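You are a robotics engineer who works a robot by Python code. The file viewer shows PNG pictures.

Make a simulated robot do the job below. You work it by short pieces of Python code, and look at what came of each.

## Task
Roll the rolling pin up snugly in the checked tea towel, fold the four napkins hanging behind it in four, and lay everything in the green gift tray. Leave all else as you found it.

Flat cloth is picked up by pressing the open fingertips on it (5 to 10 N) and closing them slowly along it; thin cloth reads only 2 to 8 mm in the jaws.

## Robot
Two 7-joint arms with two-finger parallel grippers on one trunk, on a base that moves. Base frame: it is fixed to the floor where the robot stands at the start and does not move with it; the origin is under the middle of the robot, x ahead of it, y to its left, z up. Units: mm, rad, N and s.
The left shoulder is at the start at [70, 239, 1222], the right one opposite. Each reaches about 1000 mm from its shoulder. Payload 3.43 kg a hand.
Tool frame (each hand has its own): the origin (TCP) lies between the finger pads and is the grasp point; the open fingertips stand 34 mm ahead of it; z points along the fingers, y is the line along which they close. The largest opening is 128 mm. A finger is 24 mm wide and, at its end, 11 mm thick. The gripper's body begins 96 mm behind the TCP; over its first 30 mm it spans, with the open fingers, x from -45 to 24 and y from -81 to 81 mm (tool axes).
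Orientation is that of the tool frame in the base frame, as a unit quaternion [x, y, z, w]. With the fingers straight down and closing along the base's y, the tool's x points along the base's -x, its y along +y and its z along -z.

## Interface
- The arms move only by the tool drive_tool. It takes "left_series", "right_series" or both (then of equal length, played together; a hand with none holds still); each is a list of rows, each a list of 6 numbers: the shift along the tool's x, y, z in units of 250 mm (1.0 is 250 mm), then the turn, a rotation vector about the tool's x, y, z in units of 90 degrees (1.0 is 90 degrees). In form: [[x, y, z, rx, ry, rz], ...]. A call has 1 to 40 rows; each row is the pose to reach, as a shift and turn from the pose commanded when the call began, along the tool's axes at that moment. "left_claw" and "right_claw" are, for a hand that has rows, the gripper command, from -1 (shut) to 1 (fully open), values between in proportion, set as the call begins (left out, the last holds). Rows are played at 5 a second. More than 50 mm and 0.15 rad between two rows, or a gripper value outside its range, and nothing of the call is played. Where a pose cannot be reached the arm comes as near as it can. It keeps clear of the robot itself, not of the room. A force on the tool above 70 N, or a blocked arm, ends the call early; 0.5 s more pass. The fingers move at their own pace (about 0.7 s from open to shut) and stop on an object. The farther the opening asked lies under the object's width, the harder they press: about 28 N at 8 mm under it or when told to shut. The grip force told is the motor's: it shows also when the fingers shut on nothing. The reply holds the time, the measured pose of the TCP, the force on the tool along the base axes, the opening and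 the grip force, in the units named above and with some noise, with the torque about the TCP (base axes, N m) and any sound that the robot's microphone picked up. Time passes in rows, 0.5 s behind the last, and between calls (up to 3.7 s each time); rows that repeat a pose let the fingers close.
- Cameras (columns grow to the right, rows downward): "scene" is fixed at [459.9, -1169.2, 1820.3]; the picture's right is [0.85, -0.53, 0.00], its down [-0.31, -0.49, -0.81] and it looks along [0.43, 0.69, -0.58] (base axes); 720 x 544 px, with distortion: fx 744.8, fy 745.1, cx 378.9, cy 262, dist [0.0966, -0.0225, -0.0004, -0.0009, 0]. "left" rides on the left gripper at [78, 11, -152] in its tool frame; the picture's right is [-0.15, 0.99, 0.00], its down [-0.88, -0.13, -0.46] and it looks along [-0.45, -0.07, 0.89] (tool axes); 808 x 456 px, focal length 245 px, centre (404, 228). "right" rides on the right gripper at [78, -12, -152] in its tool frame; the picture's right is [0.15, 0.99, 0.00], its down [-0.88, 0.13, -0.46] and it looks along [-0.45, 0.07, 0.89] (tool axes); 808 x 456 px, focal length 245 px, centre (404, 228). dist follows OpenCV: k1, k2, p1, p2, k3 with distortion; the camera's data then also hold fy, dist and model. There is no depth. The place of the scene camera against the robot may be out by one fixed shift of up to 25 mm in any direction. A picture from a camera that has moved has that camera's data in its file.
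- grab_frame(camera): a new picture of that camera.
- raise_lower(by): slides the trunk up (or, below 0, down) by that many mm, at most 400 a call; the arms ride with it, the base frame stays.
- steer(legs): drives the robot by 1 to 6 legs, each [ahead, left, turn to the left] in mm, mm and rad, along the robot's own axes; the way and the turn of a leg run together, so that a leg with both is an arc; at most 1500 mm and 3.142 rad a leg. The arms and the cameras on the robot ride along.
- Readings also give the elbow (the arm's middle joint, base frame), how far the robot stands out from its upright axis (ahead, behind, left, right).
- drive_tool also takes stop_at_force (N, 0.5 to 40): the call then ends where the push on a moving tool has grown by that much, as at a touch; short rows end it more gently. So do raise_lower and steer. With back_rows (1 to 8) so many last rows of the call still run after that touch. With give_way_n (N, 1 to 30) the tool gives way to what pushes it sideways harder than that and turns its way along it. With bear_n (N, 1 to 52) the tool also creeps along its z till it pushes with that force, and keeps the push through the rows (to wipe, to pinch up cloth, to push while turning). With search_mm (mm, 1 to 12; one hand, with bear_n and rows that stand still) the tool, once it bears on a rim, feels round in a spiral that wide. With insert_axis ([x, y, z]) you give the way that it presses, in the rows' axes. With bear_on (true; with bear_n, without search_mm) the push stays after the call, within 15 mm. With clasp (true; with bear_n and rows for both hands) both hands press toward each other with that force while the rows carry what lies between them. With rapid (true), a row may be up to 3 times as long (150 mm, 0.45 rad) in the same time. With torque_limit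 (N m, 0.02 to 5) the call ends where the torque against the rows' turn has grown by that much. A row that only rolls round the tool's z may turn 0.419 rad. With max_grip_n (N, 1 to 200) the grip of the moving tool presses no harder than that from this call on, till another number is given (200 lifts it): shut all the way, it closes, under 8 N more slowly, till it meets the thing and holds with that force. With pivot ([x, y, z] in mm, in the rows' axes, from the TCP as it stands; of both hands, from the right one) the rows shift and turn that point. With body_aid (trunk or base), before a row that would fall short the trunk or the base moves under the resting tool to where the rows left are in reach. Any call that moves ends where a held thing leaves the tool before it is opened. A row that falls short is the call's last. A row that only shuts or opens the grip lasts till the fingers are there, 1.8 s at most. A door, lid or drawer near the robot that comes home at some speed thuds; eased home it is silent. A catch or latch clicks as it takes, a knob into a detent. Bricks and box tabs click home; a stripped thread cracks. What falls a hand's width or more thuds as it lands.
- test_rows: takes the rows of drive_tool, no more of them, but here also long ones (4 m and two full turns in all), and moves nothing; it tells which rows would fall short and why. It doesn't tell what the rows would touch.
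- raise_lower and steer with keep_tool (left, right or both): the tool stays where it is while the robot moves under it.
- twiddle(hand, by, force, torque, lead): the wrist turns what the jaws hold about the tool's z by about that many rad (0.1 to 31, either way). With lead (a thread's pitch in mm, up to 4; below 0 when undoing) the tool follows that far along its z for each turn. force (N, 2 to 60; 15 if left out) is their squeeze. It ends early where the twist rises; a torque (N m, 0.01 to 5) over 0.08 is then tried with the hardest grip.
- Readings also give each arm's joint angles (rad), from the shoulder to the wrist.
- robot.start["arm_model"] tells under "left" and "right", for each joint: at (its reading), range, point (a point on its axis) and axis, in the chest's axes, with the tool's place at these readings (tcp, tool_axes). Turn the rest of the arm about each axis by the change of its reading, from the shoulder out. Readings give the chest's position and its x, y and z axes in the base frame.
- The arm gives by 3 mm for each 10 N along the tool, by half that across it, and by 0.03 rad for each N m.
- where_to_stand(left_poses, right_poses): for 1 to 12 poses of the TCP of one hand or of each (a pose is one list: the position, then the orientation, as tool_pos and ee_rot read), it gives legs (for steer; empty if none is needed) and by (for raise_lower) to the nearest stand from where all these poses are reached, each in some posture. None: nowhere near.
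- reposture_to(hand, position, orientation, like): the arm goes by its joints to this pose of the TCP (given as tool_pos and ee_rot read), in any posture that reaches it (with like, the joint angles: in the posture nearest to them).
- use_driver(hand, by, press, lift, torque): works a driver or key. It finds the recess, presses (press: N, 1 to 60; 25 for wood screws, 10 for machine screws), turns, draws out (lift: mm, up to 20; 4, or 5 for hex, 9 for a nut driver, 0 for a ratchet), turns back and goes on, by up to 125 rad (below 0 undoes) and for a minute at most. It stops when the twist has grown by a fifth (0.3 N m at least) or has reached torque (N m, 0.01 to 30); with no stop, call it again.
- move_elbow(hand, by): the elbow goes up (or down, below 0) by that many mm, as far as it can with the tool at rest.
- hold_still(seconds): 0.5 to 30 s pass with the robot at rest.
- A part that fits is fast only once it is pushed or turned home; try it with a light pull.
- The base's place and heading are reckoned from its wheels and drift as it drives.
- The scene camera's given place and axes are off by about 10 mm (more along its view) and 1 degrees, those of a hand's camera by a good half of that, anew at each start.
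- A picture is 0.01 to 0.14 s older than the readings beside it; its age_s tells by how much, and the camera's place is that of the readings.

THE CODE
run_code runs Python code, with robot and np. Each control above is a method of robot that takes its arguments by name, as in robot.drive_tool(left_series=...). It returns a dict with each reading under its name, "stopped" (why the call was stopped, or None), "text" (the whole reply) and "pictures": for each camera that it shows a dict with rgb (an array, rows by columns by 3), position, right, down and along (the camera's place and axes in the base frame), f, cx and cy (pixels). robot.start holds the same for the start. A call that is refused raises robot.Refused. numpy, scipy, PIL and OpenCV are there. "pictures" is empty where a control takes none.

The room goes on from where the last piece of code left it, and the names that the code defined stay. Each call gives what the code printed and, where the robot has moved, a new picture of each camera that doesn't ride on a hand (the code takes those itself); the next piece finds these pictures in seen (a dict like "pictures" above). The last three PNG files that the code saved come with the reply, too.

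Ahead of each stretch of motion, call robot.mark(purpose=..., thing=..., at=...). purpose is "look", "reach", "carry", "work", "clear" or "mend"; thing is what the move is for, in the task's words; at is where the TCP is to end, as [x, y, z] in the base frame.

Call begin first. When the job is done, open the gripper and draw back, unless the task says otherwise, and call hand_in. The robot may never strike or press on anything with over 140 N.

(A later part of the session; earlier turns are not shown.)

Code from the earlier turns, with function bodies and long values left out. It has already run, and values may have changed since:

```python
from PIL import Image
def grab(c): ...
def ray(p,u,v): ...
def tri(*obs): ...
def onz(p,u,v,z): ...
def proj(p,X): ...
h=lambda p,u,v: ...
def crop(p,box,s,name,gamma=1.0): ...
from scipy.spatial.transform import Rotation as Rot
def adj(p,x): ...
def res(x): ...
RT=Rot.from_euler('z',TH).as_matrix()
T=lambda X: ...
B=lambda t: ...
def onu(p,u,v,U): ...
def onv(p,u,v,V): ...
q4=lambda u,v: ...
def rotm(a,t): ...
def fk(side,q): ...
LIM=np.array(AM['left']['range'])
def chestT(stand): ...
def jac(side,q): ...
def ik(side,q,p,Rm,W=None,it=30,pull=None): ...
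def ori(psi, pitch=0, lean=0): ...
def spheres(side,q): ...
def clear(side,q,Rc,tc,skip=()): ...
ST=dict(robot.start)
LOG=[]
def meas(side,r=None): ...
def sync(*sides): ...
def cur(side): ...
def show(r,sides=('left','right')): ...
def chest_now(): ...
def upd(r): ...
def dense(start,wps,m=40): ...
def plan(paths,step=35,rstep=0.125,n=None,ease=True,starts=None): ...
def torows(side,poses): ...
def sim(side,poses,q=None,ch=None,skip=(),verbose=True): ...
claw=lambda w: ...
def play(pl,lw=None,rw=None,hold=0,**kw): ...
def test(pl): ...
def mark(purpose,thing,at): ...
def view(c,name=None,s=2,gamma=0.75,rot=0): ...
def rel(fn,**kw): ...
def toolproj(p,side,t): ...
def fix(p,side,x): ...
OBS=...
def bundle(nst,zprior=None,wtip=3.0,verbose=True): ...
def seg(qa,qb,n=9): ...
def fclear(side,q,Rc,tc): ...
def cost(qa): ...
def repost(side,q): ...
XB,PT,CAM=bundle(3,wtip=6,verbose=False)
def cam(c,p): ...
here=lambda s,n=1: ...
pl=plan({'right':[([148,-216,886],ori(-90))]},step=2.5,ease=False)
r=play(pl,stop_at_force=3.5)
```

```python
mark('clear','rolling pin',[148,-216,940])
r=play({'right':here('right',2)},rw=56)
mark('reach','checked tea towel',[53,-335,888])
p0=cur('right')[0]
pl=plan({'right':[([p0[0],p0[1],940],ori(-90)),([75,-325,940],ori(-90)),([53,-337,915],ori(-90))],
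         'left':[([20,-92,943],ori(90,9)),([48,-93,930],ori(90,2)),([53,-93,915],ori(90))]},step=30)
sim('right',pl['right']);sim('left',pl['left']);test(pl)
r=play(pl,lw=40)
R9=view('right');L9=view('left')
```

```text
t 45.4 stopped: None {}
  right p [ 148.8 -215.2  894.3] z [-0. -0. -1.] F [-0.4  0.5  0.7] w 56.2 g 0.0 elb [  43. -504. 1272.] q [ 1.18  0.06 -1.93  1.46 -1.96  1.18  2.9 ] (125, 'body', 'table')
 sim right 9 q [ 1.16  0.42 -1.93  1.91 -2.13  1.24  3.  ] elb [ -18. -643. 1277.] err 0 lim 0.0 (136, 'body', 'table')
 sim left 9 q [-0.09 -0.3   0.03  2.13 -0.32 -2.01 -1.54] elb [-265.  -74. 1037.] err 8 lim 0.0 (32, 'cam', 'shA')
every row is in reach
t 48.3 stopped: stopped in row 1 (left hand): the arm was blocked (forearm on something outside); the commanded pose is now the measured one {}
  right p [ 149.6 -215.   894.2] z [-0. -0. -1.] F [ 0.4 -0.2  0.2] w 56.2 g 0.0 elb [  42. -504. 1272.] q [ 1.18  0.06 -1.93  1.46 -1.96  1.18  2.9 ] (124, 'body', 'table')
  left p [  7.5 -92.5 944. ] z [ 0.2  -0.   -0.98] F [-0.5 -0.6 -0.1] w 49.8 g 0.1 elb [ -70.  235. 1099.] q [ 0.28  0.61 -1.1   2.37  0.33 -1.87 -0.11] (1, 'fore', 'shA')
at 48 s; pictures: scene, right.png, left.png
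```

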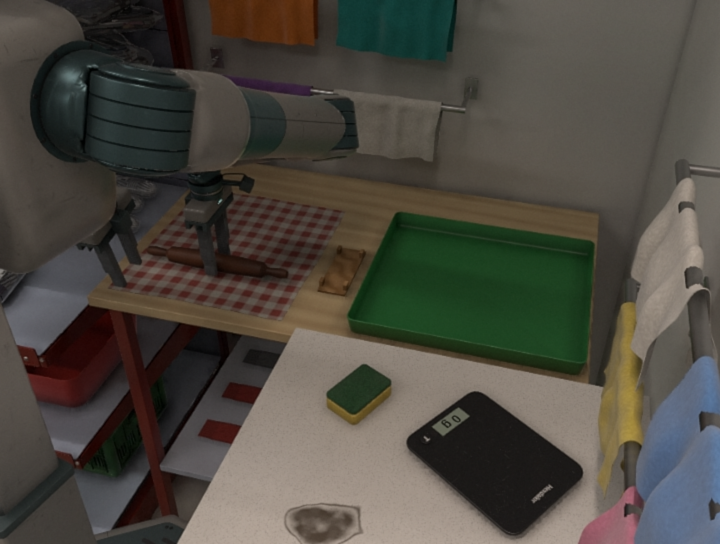

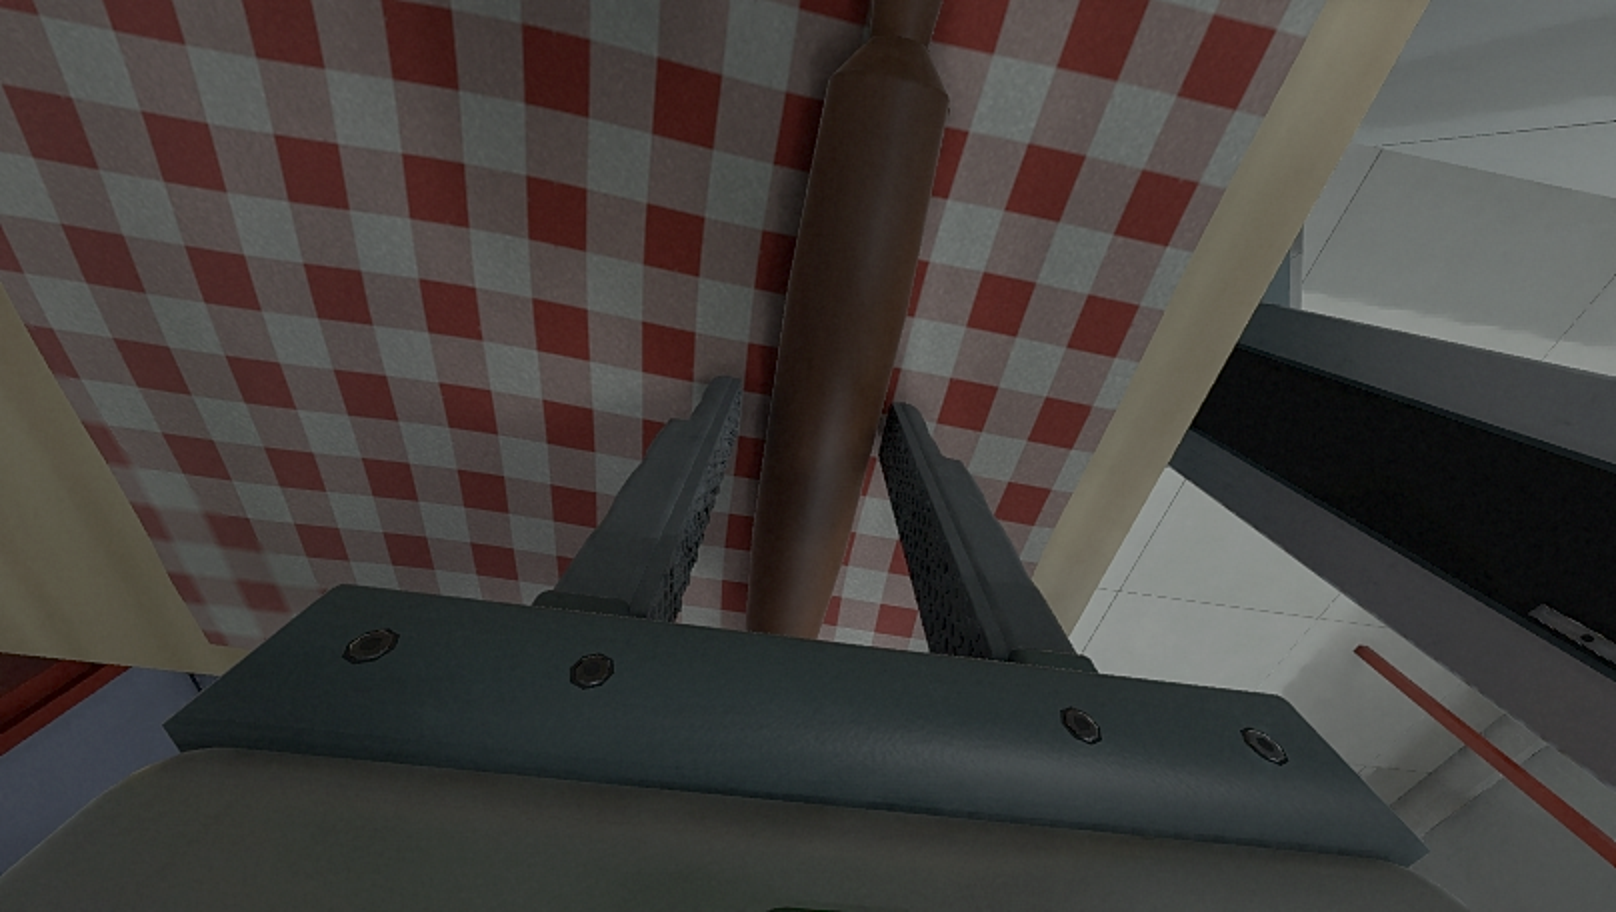

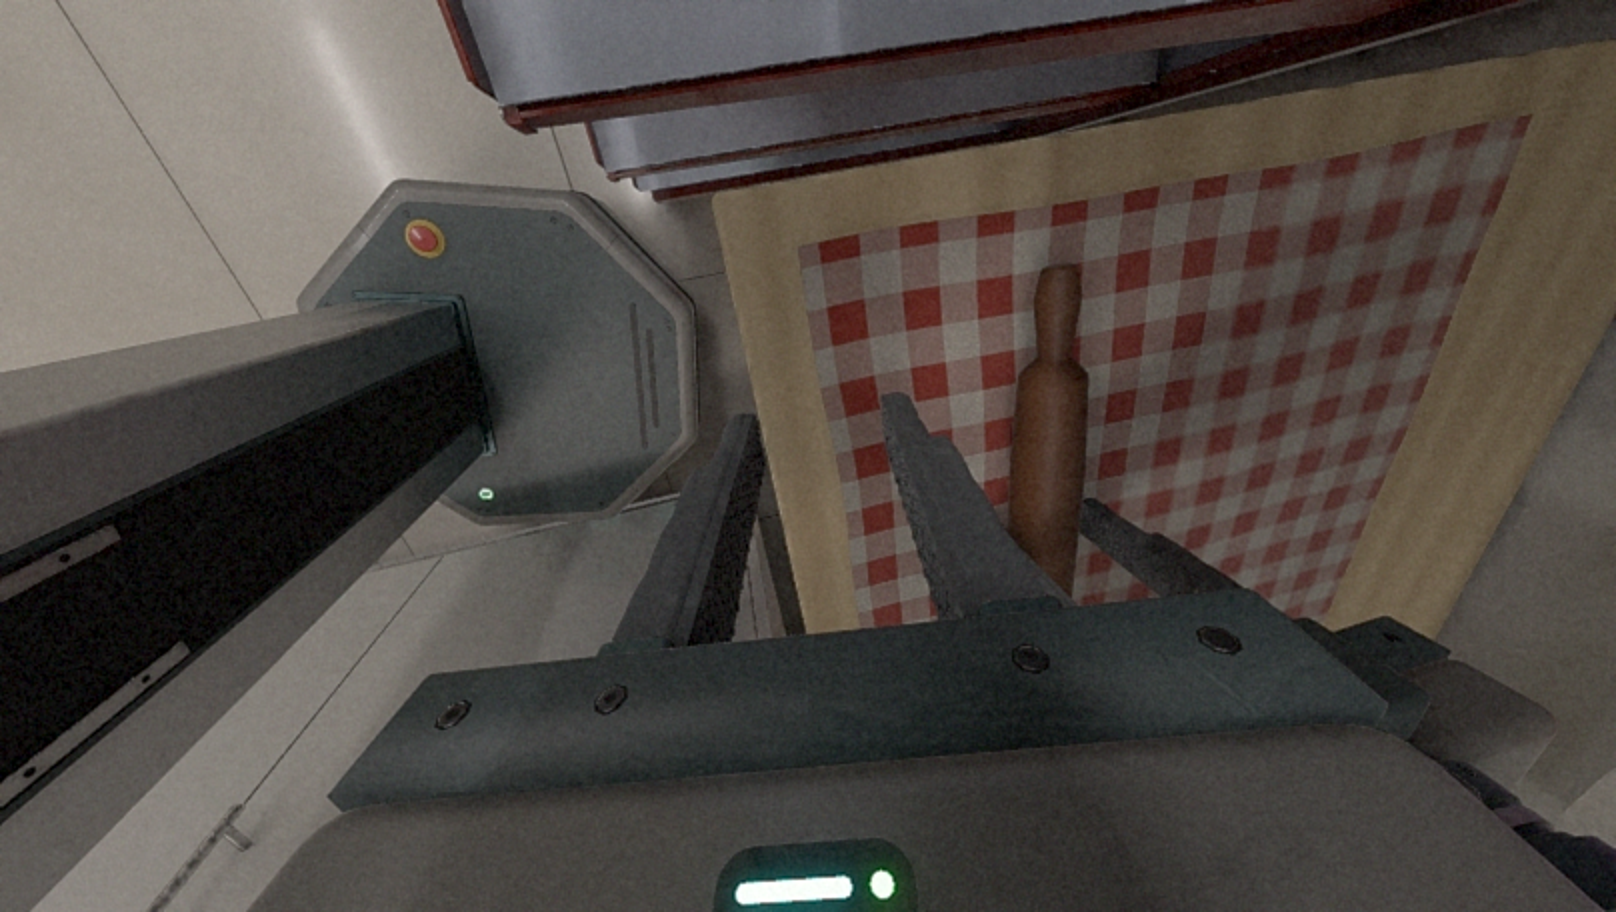

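```python
mark('mend','checked tea towel',[8,-92,944])
r=rel(robot.move_elbow,hand='left',by=-68)
Rc,tc=chest_now()
for z in(884,895,910):
  for pit in(0,2,5):
    row=[]
    for j2 in(-0.2,0,0.2,0.4):
        seed=np.array([-0.1,j2,-0.1-j2,2.2,0,-1.8,-1.4])
        q,e,a=ik('left',seed,Rc.T@(np.array([53,-95,z])-tc),Rc.T@ori(90,pit),it=50,pull=seed)
        row.append((round(q[5],2),round(e),int(fk('left',q)[2][3][1]),clear('left',q,Rc,tc)[0]))
    print(z,pit,[(float(a),b,c,d) for a,b,c,d in row])
```

```text
t 50.0 stopped: None {}
  left p [  7.  -92.9 944.3] z [ 0.2  -0.   -0.98] F [-0.5  0.  -0.3] w 49.8 g 0.1 elb [-222.  155. 1033.] q [-0.1   0.3  -0.59  2.37  0.04 -1.98 -0.7 ] (36, 'cam', 'shA')
  right p [ 149.1 -215.1  894.3] z [-0. -0. -1.] F [ 0.  -0.3  0.7] w 56.2 g 0.1 elb [  42. -504. 1272.] q [ 1.18  0.06 -1.93  1.46 -1.96  1.18  2.9 ] (125, 'body', 'table')
 base [-353. -175.    0.] -13.0 chest [-350. -172. 1448.] [-928.0, 12.0]
884 0 [(-1.95, 0, 158, 48), (-1.96, 0, 193, 48), (-1.97, 0, 226, 48), (-1.97, 0, 259, 42)]
884 2 [(-1.91, 0, 157, 48), (-1.93, 0, 193, 48), (-1.94, 0, 227, 48), (-1.94, 0, 261, 46)]
884 5 [(-1.85, 0, 156, 48), (-1.88, 0, 193, 48), (-1.89, 0, 229, 48), (-1.89, 0, 264, 48)]
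895 0 [(-1.98, 0, 158, 42), (-2.0, 0, 192, 42), (-2.01, 0, 225, 42), (-2.01, 0, 257, 42)]
895 2 [(-1.94, 0, 157, 42), (-1.96, 0, 192, 42), (-1.97, 0, 226, 42), (-1.98, 0, 259, 42)]
895 5 [(-1.89, 0, 156, 42), (-1.91, 0, 193, 42), (-1.92, 0, 228, 42), (-1.93, 0, 262, 42)]
910 0 [(-2.01, 4, 153, 37), (-2.01, 9, 185, 38), (-2.01, 11, 221, 39), (-2.01, 11, 257, 39)]
910 2 [(-1.99, 0, 156, 37), (-2.01, 1, 190, 37), (-2.01, 3, 223, 37), (-2.01, 4, 257, 38)]
910 5 [(-1.93, 0, 155, 37), (-1.96, 0, 192, 37), (-1.97, 0, 226, 37), (-1.98, 0, 260, 37)]
at 50 s; pictures: scene
```

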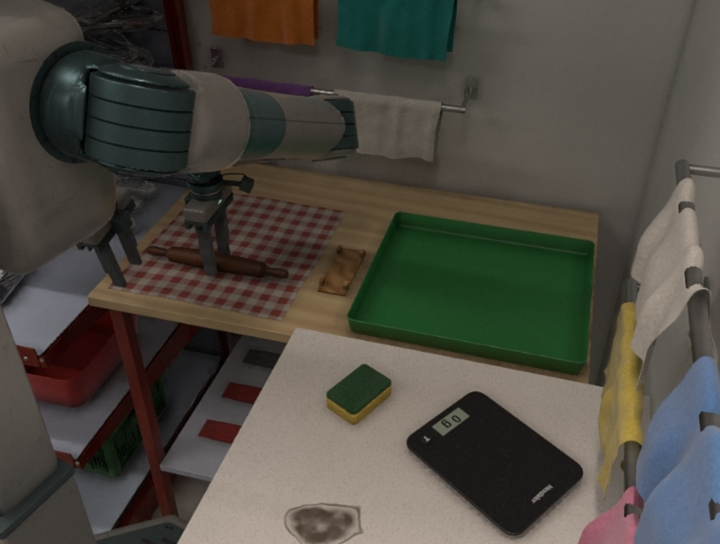

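```python
mark('reach','checked tea towel',[42,-337,886])
r=rel(robot.raise_lower,by=11)
p0=cur('right')[0]
pl=plan({'right':[([p0[0],p0[1],940],ori(-90)),([75,-320,938],ori(-90)),([42,-337,902],ori(-90,1))]},step=30)
sim('right',pl['right']);test(pl)
r=play(pl)
def repose(side,p,M,seed):
    Rc,tc=chest_now()
    q,e,a=ik(side,seed,Rc.T@(np.array(p,float)-tc),Rc.T@M,it=60,pull=np.array(seed))
    q0=np.array(ST[side+'_joint angles'])
    print('q',q.round(2),round(e),'elb',fk(side,q)[2][3].round(0),[clear(side,q0+(q-q0)*t,Rc,tc) for t in(0,.25,.5,.75,1)],[(Rc@fk(side,q0+(q-q0)*t)[0]+tc).round(0) for t in(.25,.5,.75)])
    return q
def repost2(side,p,M,q):
    r=rel(robot.reposture_to,hand=side,position=[float(v) for v in B(p)],orientation=[float(v) for v in Rot.from_matrix(RT@M).as_quat()],like=[float(v) for v in q]);return r
qL=repose('left',[42,-95,902],ori(90,4),[-0.1,-0.02,-0.08,2.2,0,-1.8,-1.4])
```

```text
t 51.0 stopped: None {}
  left p [  7.3 -92.4 955.1] z [ 0.2  -0.   -0.98] F [-0.6 -0.2 -0.5] w 49.8 g 0.1 elb [-222.  155. 1043.] q [-0.1   0.3  -0.59  2.37  0.04 -1.98 -0.7 ] (35, 'cam', 'shA')
  right p [ 149.3 -215.1  905.1] z [-0. -0. -1.] F [-0.1 -0.4  0.4] w 56.2 g 0.0 elb [  42. -504. 1283.] q [ 1.18  0.06 -1.93  1.46 -1.96  1.18  2.9 ] (136, 'body', 'table')
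 base [-353. -175.    0.] -13.0 chest [-350. -172. 1458.] [-939.0, 1.0]
 sim right 9 q [ 1.08  0.43 -1.9   1.9  -2.22  1.25  3.  ] elb [ -34. -644. 1261.] err 0 lim 0.0 (129, 'body', 'table')
every row is in reach
t 53.2 stopped: None {}
  right p [  41.9 -338.3  902.9] z [ 0.02 -0.   -1.  ] F [0.1 0.4 1.4] w 56.2 g 0.1 elb [ -33. -646. 1260.] q [ 1.08  0.43 -1.9   1.92 -2.22  1.26  3.01] (133, 'body', 'table')
q [-0.16 -0.11 -0.15  2.12 -0.16 -1.91 -1.28] 0 elb [  30.  189. -425.] [(36, 'cam', 'shA'), (38, 'cam', 'shA'), (39, 'cam', 'shA'), (38, 'cam', 'shA'), (39, 'cam', 'shA')] [array([ 25., -98., 949.]), array([ 40., -99., 938.]), array([ 46., -97., 922.])]
at 53 s; pictures: scene
```

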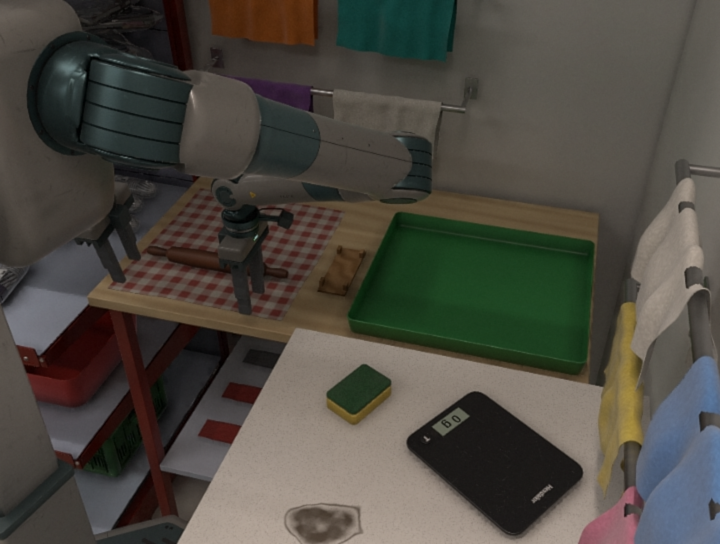

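```python
mark('reach','checked tea towel',[42,-95,886])
r=repost2('left',[42,-95,902],ori(90,4),qL)
def overlay(p,c,pts,name,box=None,s=2,gamma=0.7):
    from PIL import ImageDraw
    a=(p['rgb'].astype(float)/255)**gamma;im=Image.fromarray((a*255).astype(np.uint8))
    box=box or (0,0,im.width,im.height);im=im.crop(box);im=im.resize((int(im.width*s),int(im.height*s)),Image.BICUBIC)
    d=ImageDraw.Draw(im);q=cam(c,p)
    for X in pts:
        u,v=proj(q,B(X));u=(u+.5-box[0])*s;v=(v+.5-box[1])*s;d.ellipse([u-3,v-3,u+3,v+3],outline=(0,255,255))
    im.save(name)
L10=view('left');R10=view('right')
edge=[[26,v,851] for v in range(-25,-410,-20)]+[[u,-95,851] for u in(14,70)]+[[u,-337,851] for u in(14,70)]
overlay(L10,'left',edge,'left.png');overlay(R10,'right',edge,'right.png')
```

```text
t 55.0 stopped: None {}
  left p [ 41.9 -95.3 901.7] z [ 0.07  0.   -1.  ] F [-0.1 -0.4  0.5] w 49.8 g 0.1 elb [-283.    8. 1034.] q [-0.17 -0.1  -0.16  2.14 -0.16 -1.91 -1.27] (38, 'cam', 'shA')
  right p [  41.6 -338.   902.9] z [ 0.02 -0.   -1.  ] F [ 0.5 -0.   1.2] w 56.2 g 0.1 elb [ -32. -645. 1260.] q [ 1.08  0.43 -1.91  1.92 -2.22  1.26  3.02] (132, 'body', 'table')
 base [-353. -175.    0.] -13.0 chest [-351. -173. 1459.] [-939.0, 1.0]
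at 55 s; pictures: scene, left.png, right.png
```

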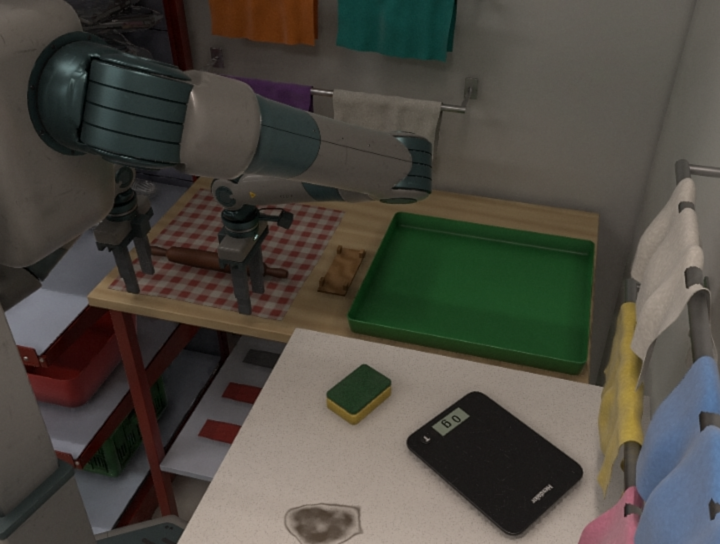

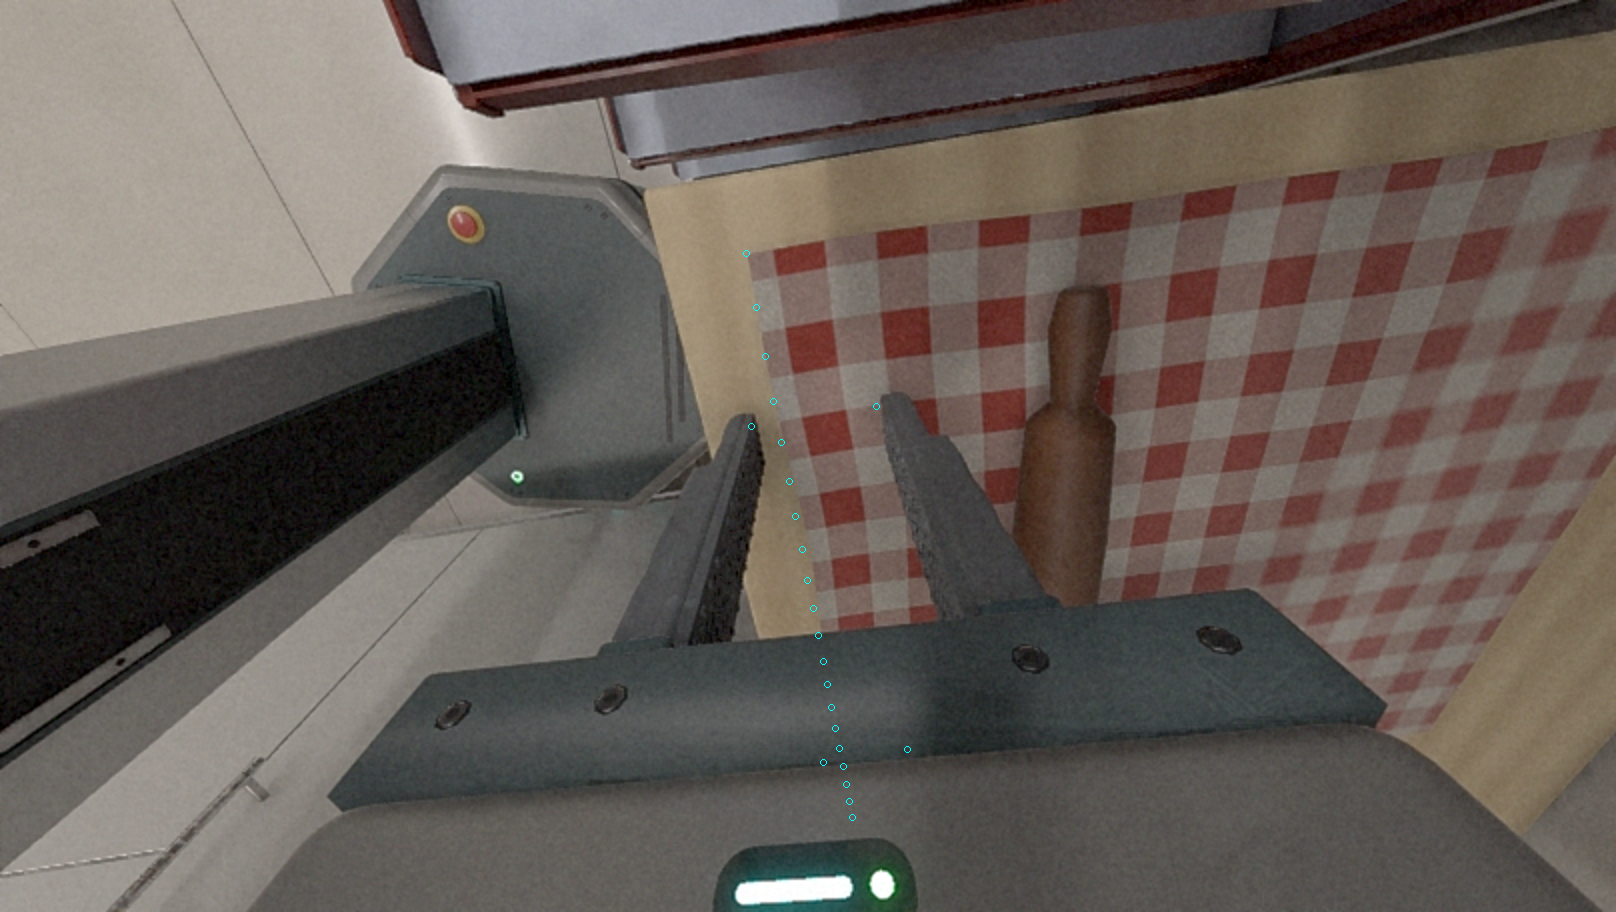

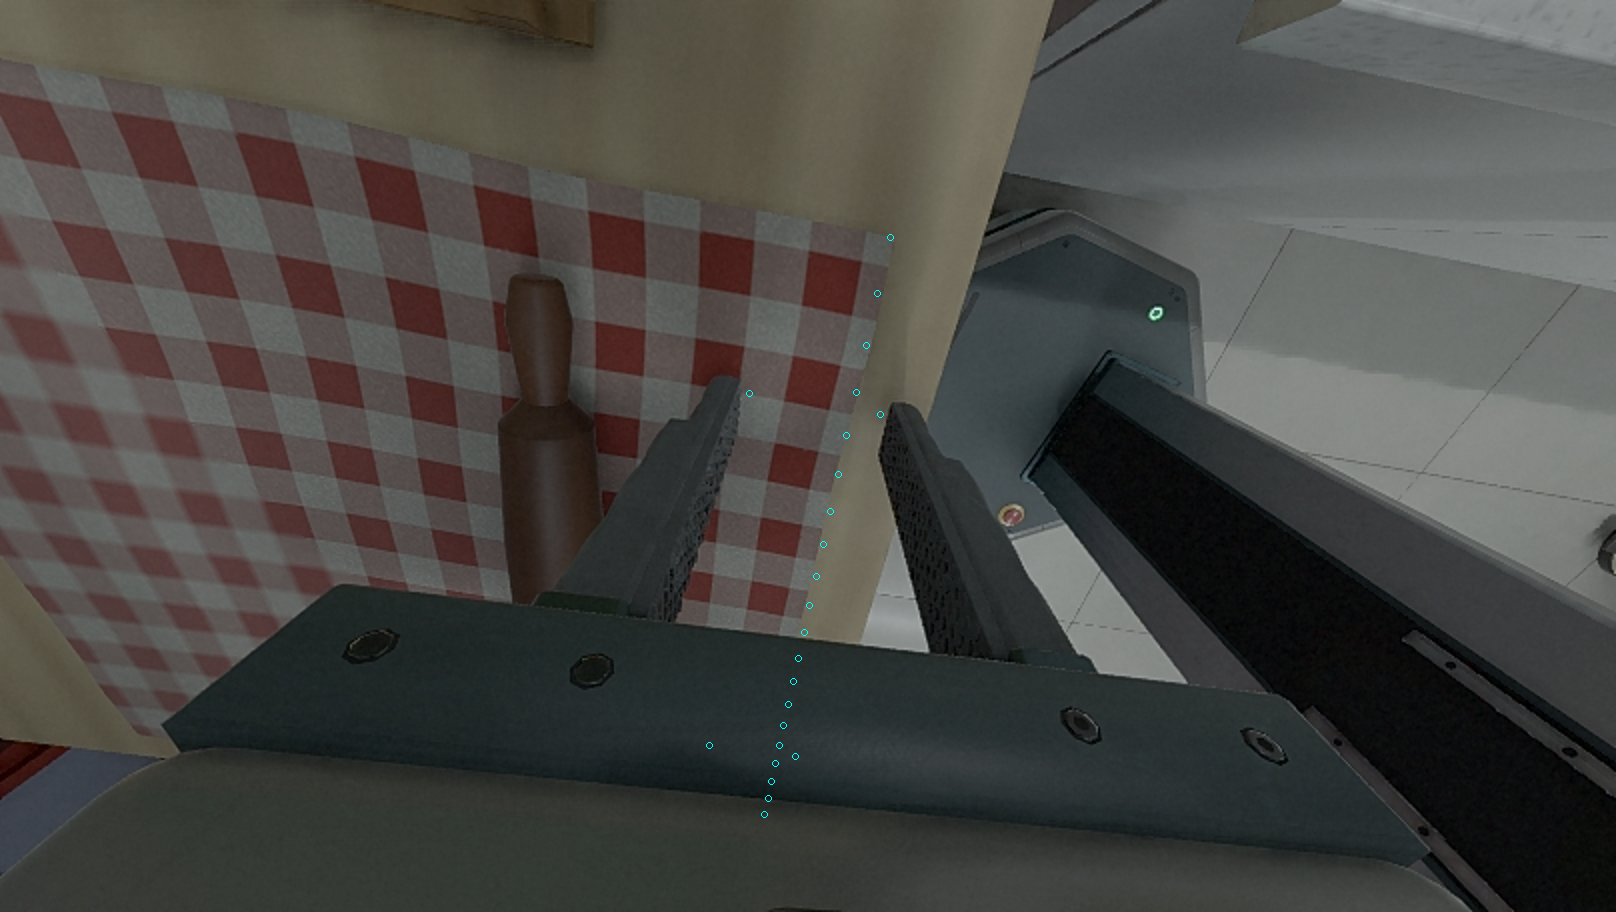

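```python
def safe(pl,minclear=20,minlim=0.04):
    ok=True
    for s in pl:
        Rc,tc=chest_now();q=np.array(ST[s+'_joint angles']);worst=(1e9,);me=0;ml=9
        for p,M in pl[s]:
            q,e,a=ik(s,q,Rc.T@(p-tc),Rc.T@M);c=clear(s,q,Rc,tc,skip=('napk',));me=max(me,e+200*a);ml=min(ml,np.minimum(q-LIM[:,0],LIM[:,1]-q).min())
            if c[0]<worst[0]:worst=c
        print(' sim',s,len(pl[s]),'q',q.round(2),'elb',(Rc@fk(s,q)[2][3]+tc).round(0),'err',round(me,1),'lim',round(ml,2),worst)
        if me>1 or worst[0]<minclear or (s=='left' and ml<minlim):ok=False
    t=robot.test_rows(**{s+'_series':torows(s,p) for s,p in pl.items()})['text']
    if 'every row is in reach' not in t:print(t);ok=False
    return ok
def go(paths,step=30,rstep=0.125,n=None,ease=True,minclear=20,minlim=0.04,**kw):
    pl=plan(paths,step=step,rstep=rstep,n=n,ease=ease)
    if not safe(pl,minclear,minlim):raise Exception('not safe, nothing moved')
    return play(pl,**kw)
mark('work','checked tea towel',[42,-216,885])
r=go({'left':[([42,-95,888],ori(90,1.8))],'right':[([42,-337,888],ori(-90,1.2))]},step=6,lw=40,rw=40)
r=play({'left':here('left',5),'right':here('right',5)},bear_n=7)
print(r['text'][:400])
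```

```text
sim left 4 q [-0.15 -0.1  -0.14  2.07 -0.14 -1.91 -1.27] elb [-275.    6. 1034.] err 0.0 lim 0.1 (41, 'cam', 'shA')
 sim right 4 q [ 1.06  0.42 -1.91  1.87 -2.23  1.23  2.99] elb [ -37. -641. 1253.] err 0.0 lim 0.0 (115, 'body', 'table')
t 56.8 stopped: None {}
  left p [ 41.3 -95.4 888.6] z [ 0.03 -0.   -1.  ] F [-0.1 -0.1  0.5] w 39.8 g 0.0 elb [-279.    8. 1034.] q [-0.16 -0.1  -0.14  2.09 -0.14 -1.9  -1.27] (43, 'cam', 'shA')
  right p [  41.6 -337.   887.6] z [ 0.02  0.   -1.  ] F [-0.2 -0.2  1. ] w 40.2 g 0.0 elb [ -59. -646. 1226.] q [ 0.96  0.44 -1.79  1.88 -2.28  1.32  2.94] (117, 'body', 'table')
t 58.0 stopped: None {}
  left p [ 42.2 -95.1 884.9] z [ 0.03  0.   -1.  ] F [0.  1.5 7.3] w 39.7 g 0.1 elb [-278.    8. 1034.] q [-0.16 -0.1  -0.14  2.08 -0.14 -1.9  -1.27] (45, 'cam', 'shA')
  right p [  42.2 -336.   884.7] z [ 0.02  0.   -1.  ] F [-2.  -0.6  5.8] w 40.3 g 0.2 elb [ -59. -644. 1224.] q [ 0.96  0.44 -1.79  1.87 -2.29  1.32  2.94] (114, 'body', 'table')
clock: 58.0
left_tool_pos: [685.2, 110.5, 884.9]
left_ee_rot: [0.403, 0.915, 0.014, 0.006]
left_contact_force: [-1.0, 1.1, 7.3]
left_mean force: [-0.42, 0.39, 4.03]
left_ft_torque: [0.02, 0.19, -0.01]
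left_width: 39.7
left_grasp_force: 0.1
left_joint angles: [-0.157, -0.099, -0.14, 2.075, -0.136, -1.899, -1.269]
left_elbow: [380.0, -30.0, 1034.1]
right_tool_pos: [848.1, -67.0, 884.7]
right_ee_rot:
at 58 s; pictures: scene
```

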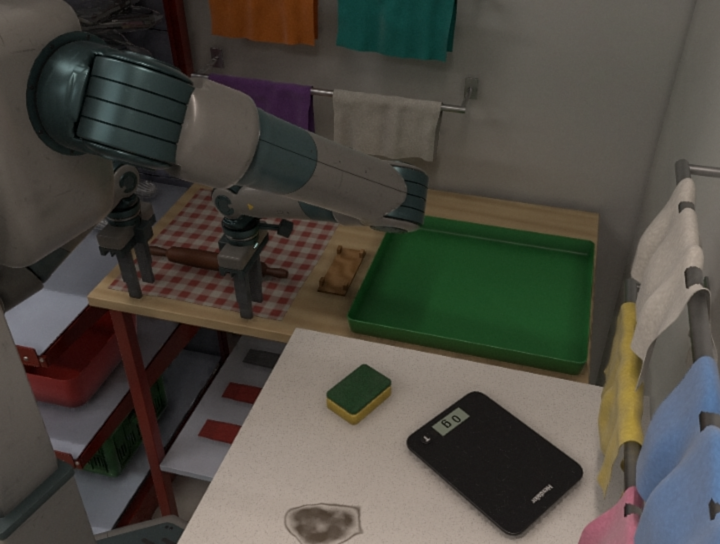

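```python
def dft(side,a=-2,b=-1):
    dF=(np.array(LOG[b][side+'_contact_force'])-LOG[a][side+'_contact_force'])@RT;dT=(np.array(LOG[b][side+'_ft_torque'])-LOG[a][side+'_ft_torque'])@RT
    print(side,'dF',dF.round(1),'dT',dT.round(3),'centre of pressure u,v',round((-dT[1]*1000-34*dF[0])/dF[2],1),round((dT[0]*1000-34*dF[1])/dF[2],1))
dft('left');dft('right')
L11=grab('left');R11=grab('right')
crop(L11,(330,150,490,290),6,'a.png',0.6);crop(R11,(330,150,490,290),6,'b.png',0.6)
```

```text
left dF [0.1 1.6 6.8] dT [ 0.108  0.132 -0.02 ] centre of pressure u,v -19.8 8.0
right dF [-1.8 -0.4  4.8] dT [ 0.002 -0.042 -0.04 ] centre of pressure u,v 21.8 2.9
at 58 s; pictures: a.png, b.png
```

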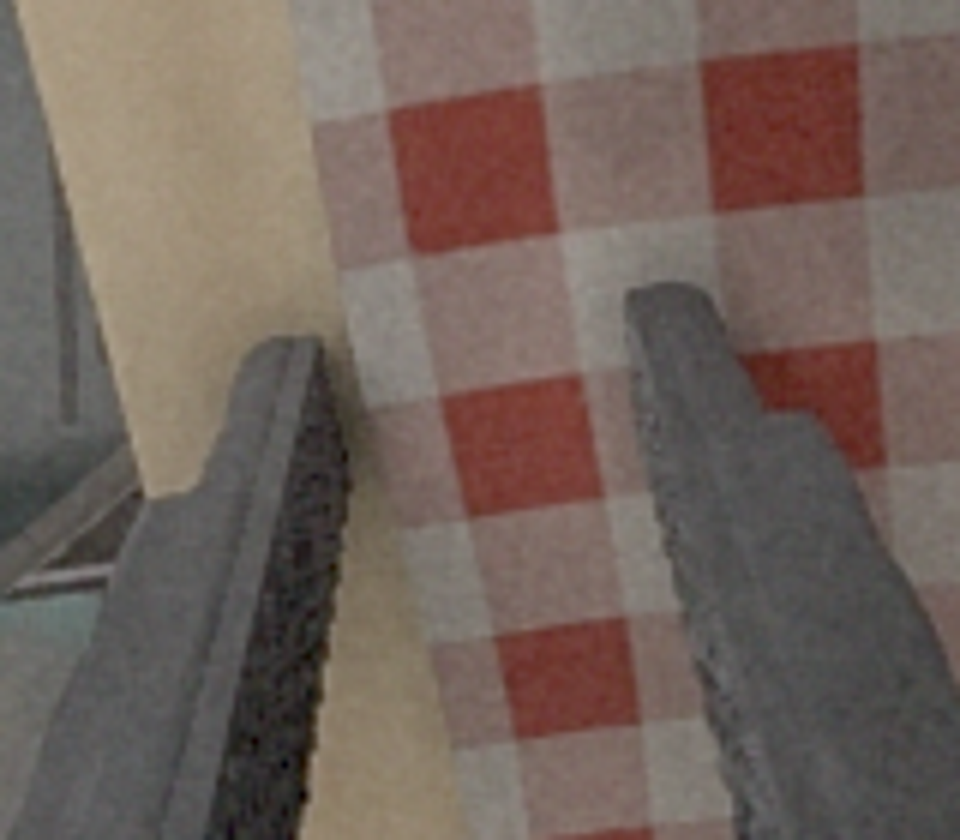

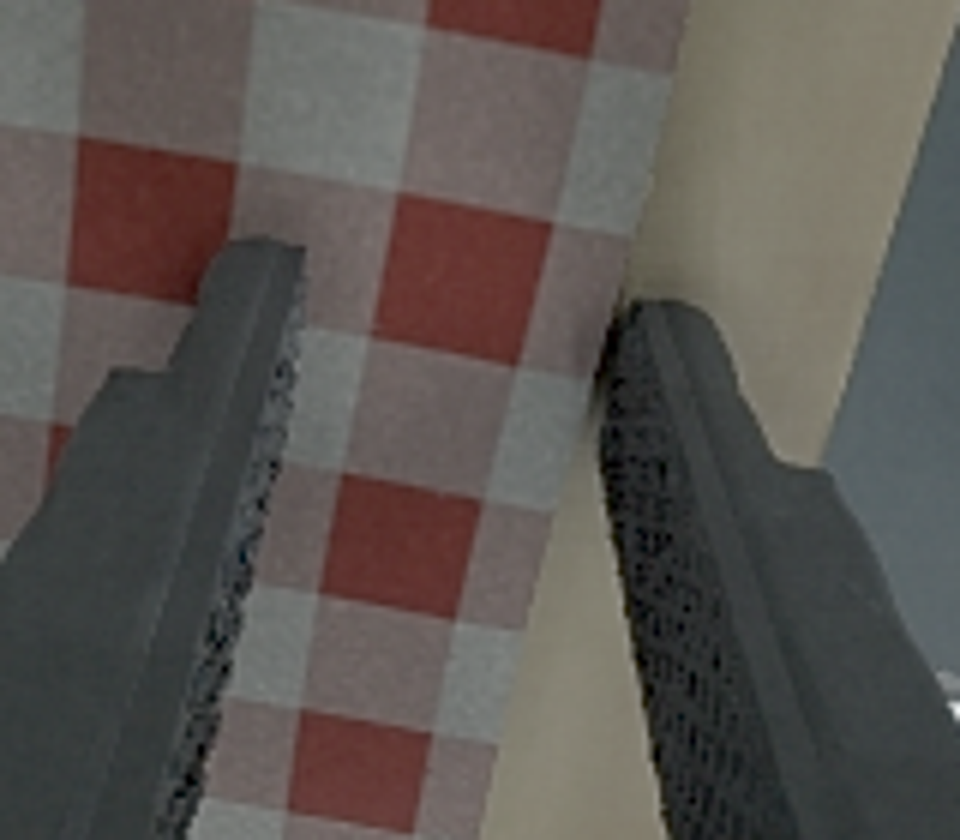

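```python
pl={'left':[(cur('left')[0],ori(90,1.5))]*6,'right':[(cur('right')[0],ori(-90,1.4))]*6}
r=play(pl,bear_n=7,lw=0,rw=0,max_grip_n=22)
L12=view('left');R12=view('right')
```

```text
t 59.6 stopped: None {}
  left p [ 42.9 -95.9 885. ] z [ 0.03 -0.   -1.  ] F [ 0.2 -0.1  8.4] w 7.6 g 21.2 elb [-278.    8. 1034.] q [-0.16 -0.1  -0.14  2.08 -0.13 -1.89 -1.27] (46, 'cam', 'shA')
  right p [  43.5 -335.8  885. ] z [ 0.03  0.01 -1.  ] F [1.5 0.3 7.3] w 5.4 g 22.6 elb [ -59. -645. 1224.] q [ 0.96  0.44 -1.78  1.87 -2.29  1.31  2.93] (114, 'body', 'table')
at 60 s; pictures: scene, left.png, right.png
```

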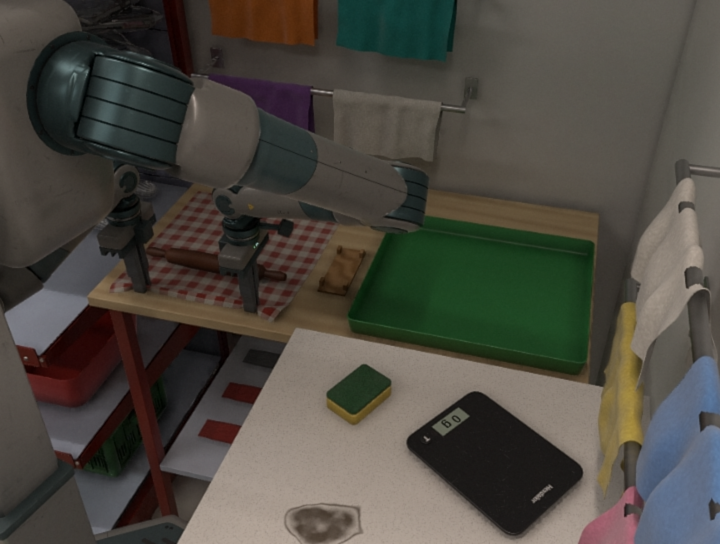

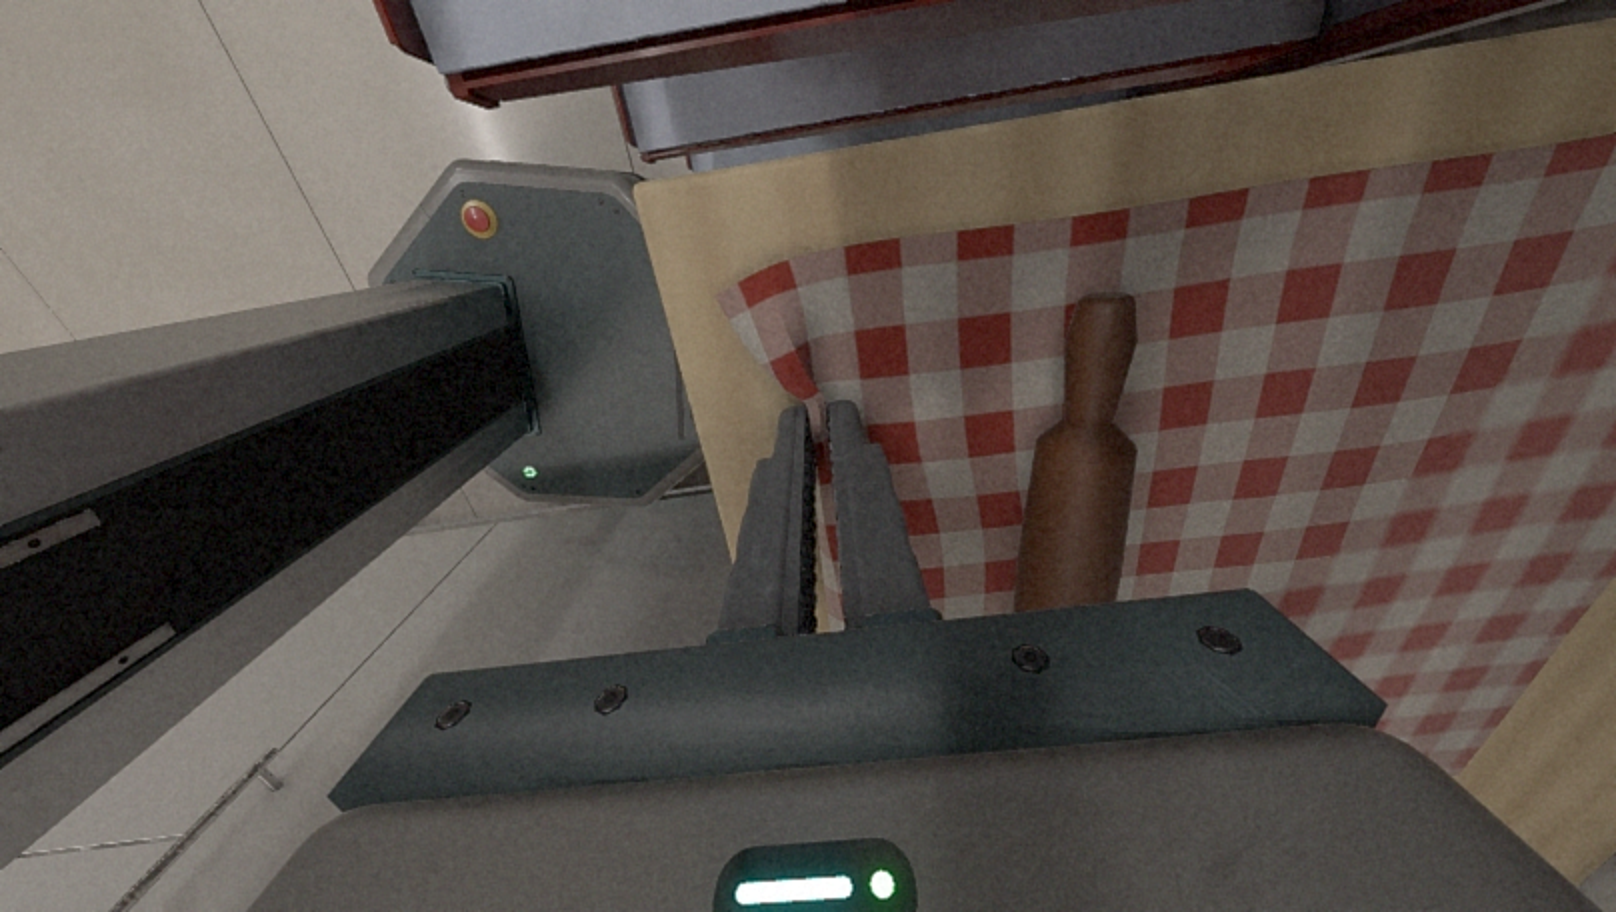

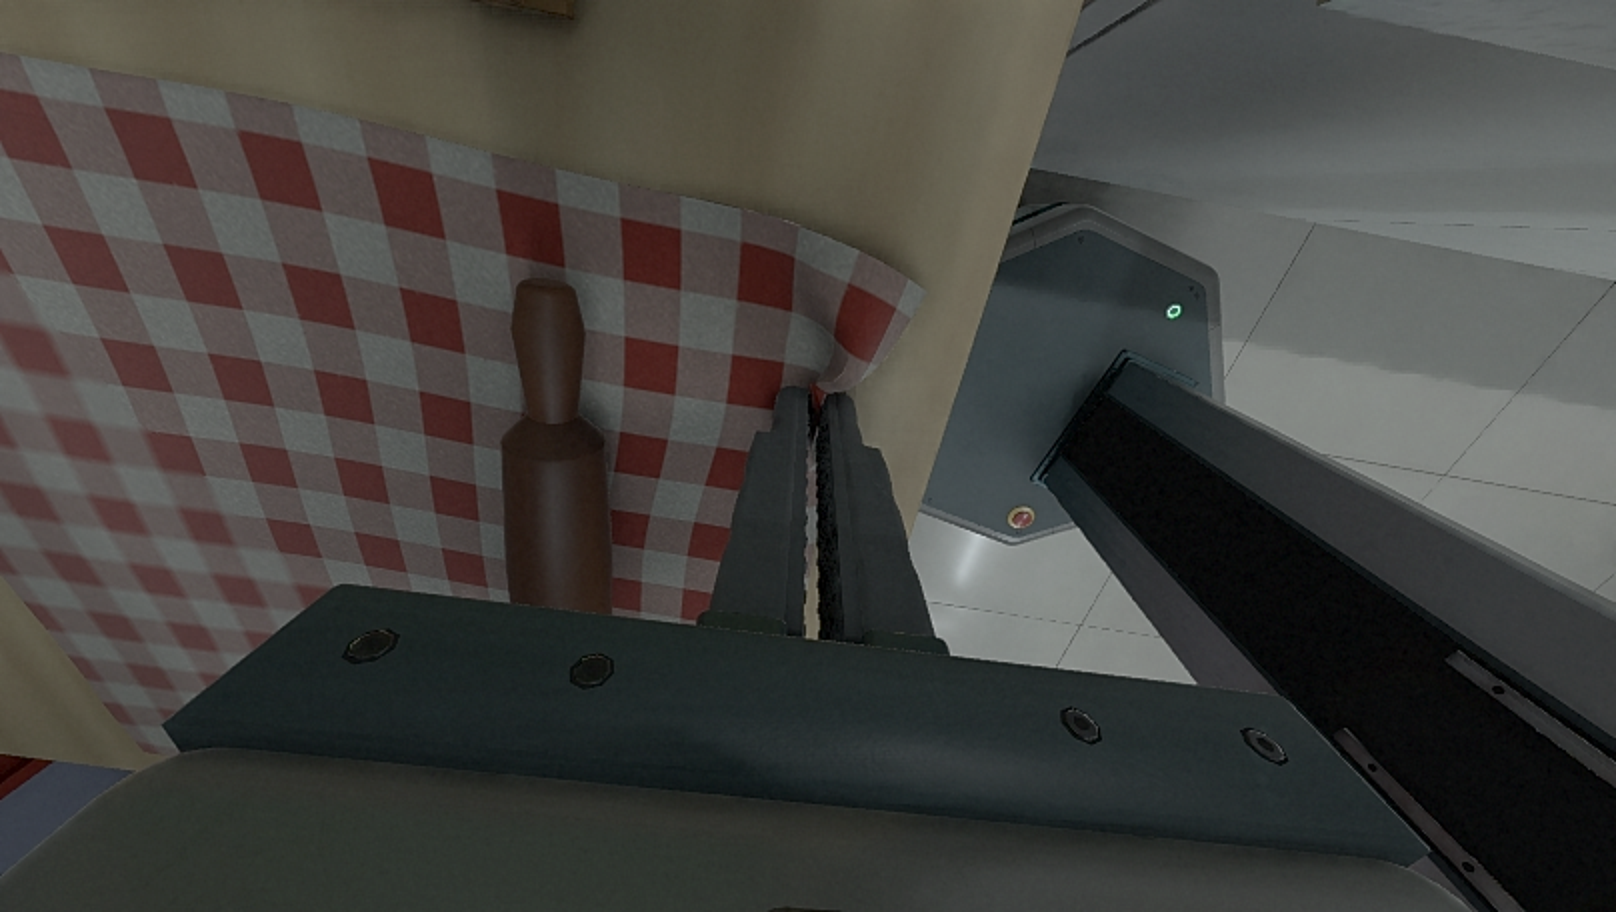

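```python
def bp(c,p,pts,z,s=2):
    q=cam(c,p);return np.array([T(onz(q,(u-(s-1)/2)/s,(v-(s-1)/2)/s,z)) for u,v in pts]).round(1)
print(bp('left',L12,[(1108,294),(1088,422),(1067,600)],873))
print(bp('right',R12,[(547,280),(552,420),(560,600)],873))
print(bp('left',L12,[(716,293),(1600,135)],852),bp('right',R12,[(925,290),(20,55),(140,745)],852))
S12=grab('scene');print(bp('scene',S12,[(342,214)],852,1))
```

```text
[[ 143.   -53.6  873. ]
 [ 141.3  -98.8  873. ]
 [ 140.9 -185.   873. ]]
[[ 133.4 -375.2  873. ]
 [ 135.7 -327.6  873. ]
 [ 139.2 -241.6  873. ]]
[[ 13.9 -36.5 852. ]
 [312.1 -31.6 852. ]] [[  14.9 -388.9  852. ]
 [ 298.2 -409.9  852. ]
 [ 430.1  -38.3  852. ]]
[[ 426.1 -405.3  852. ]]
at 60 s; pictures: none, as the robot has not moved
```

```python
ZT=850.3
def tip(p,M):return (np.array(p,float)-34*M[:,2],M)
def tipnow(s):
    p,M=cur(s);return p+34*M[:,2]
arc=[(-88,22,6),(-72,48,11),(-48,65,14),(-18,72,16),(8,66,16),(28,55,14),(40,48,13)]
mark('work','checked tea towel',[179,-216,932])
r=go({'left':[tip([142+a,-95,ZT+b],ori(90,c)) for a,b,c in arc],'right':[tip([137+a,-337,ZT+b],ori(-90,c*0.5)) for a,b,c in arc]},step=14)
L13=view('left');R13=view('right')
```

```text
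sim left 14 q [ 0.08 -0.06 -0.1   1.96 -0.13 -1.83 -1.29] elb [-178.    2. 1036.] err 0.0 lim 0.12 (35, 'cam', 'shA')
 sim right 14 q [ 1.09  0.35 -1.7   1.63 -2.16  1.27  2.74] elb [ -15. -617. 1265.] err 0.0 lim 0.04 (118, 'body', 'table')
t 62.9 stopped: None {}
  left p [173.8 -94.  927.7] z [ 0.22  0.01 -0.98] F [-0.7 -1.3  0. ] w 2.4 g 27.6 elb [-181.    4. 1035.] q [ 0.06 -0.06 -0.11  1.97 -0.13 -1.83 -1.28] (32, 'cam', 'shA')
  right p [ 172.2 -336.6  928.7] z [ 0.11 -0.01 -0.99] F [-0.1  0.5  0.2] w 5.0 g 21.9 elb [ -32. -616. 1233.] q [ 0.99  0.36 -1.57  1.65 -2.24  1.37  2.69] (154, 'body', 'table')
at 63 s; pictures: scene, left.png, right.png
```

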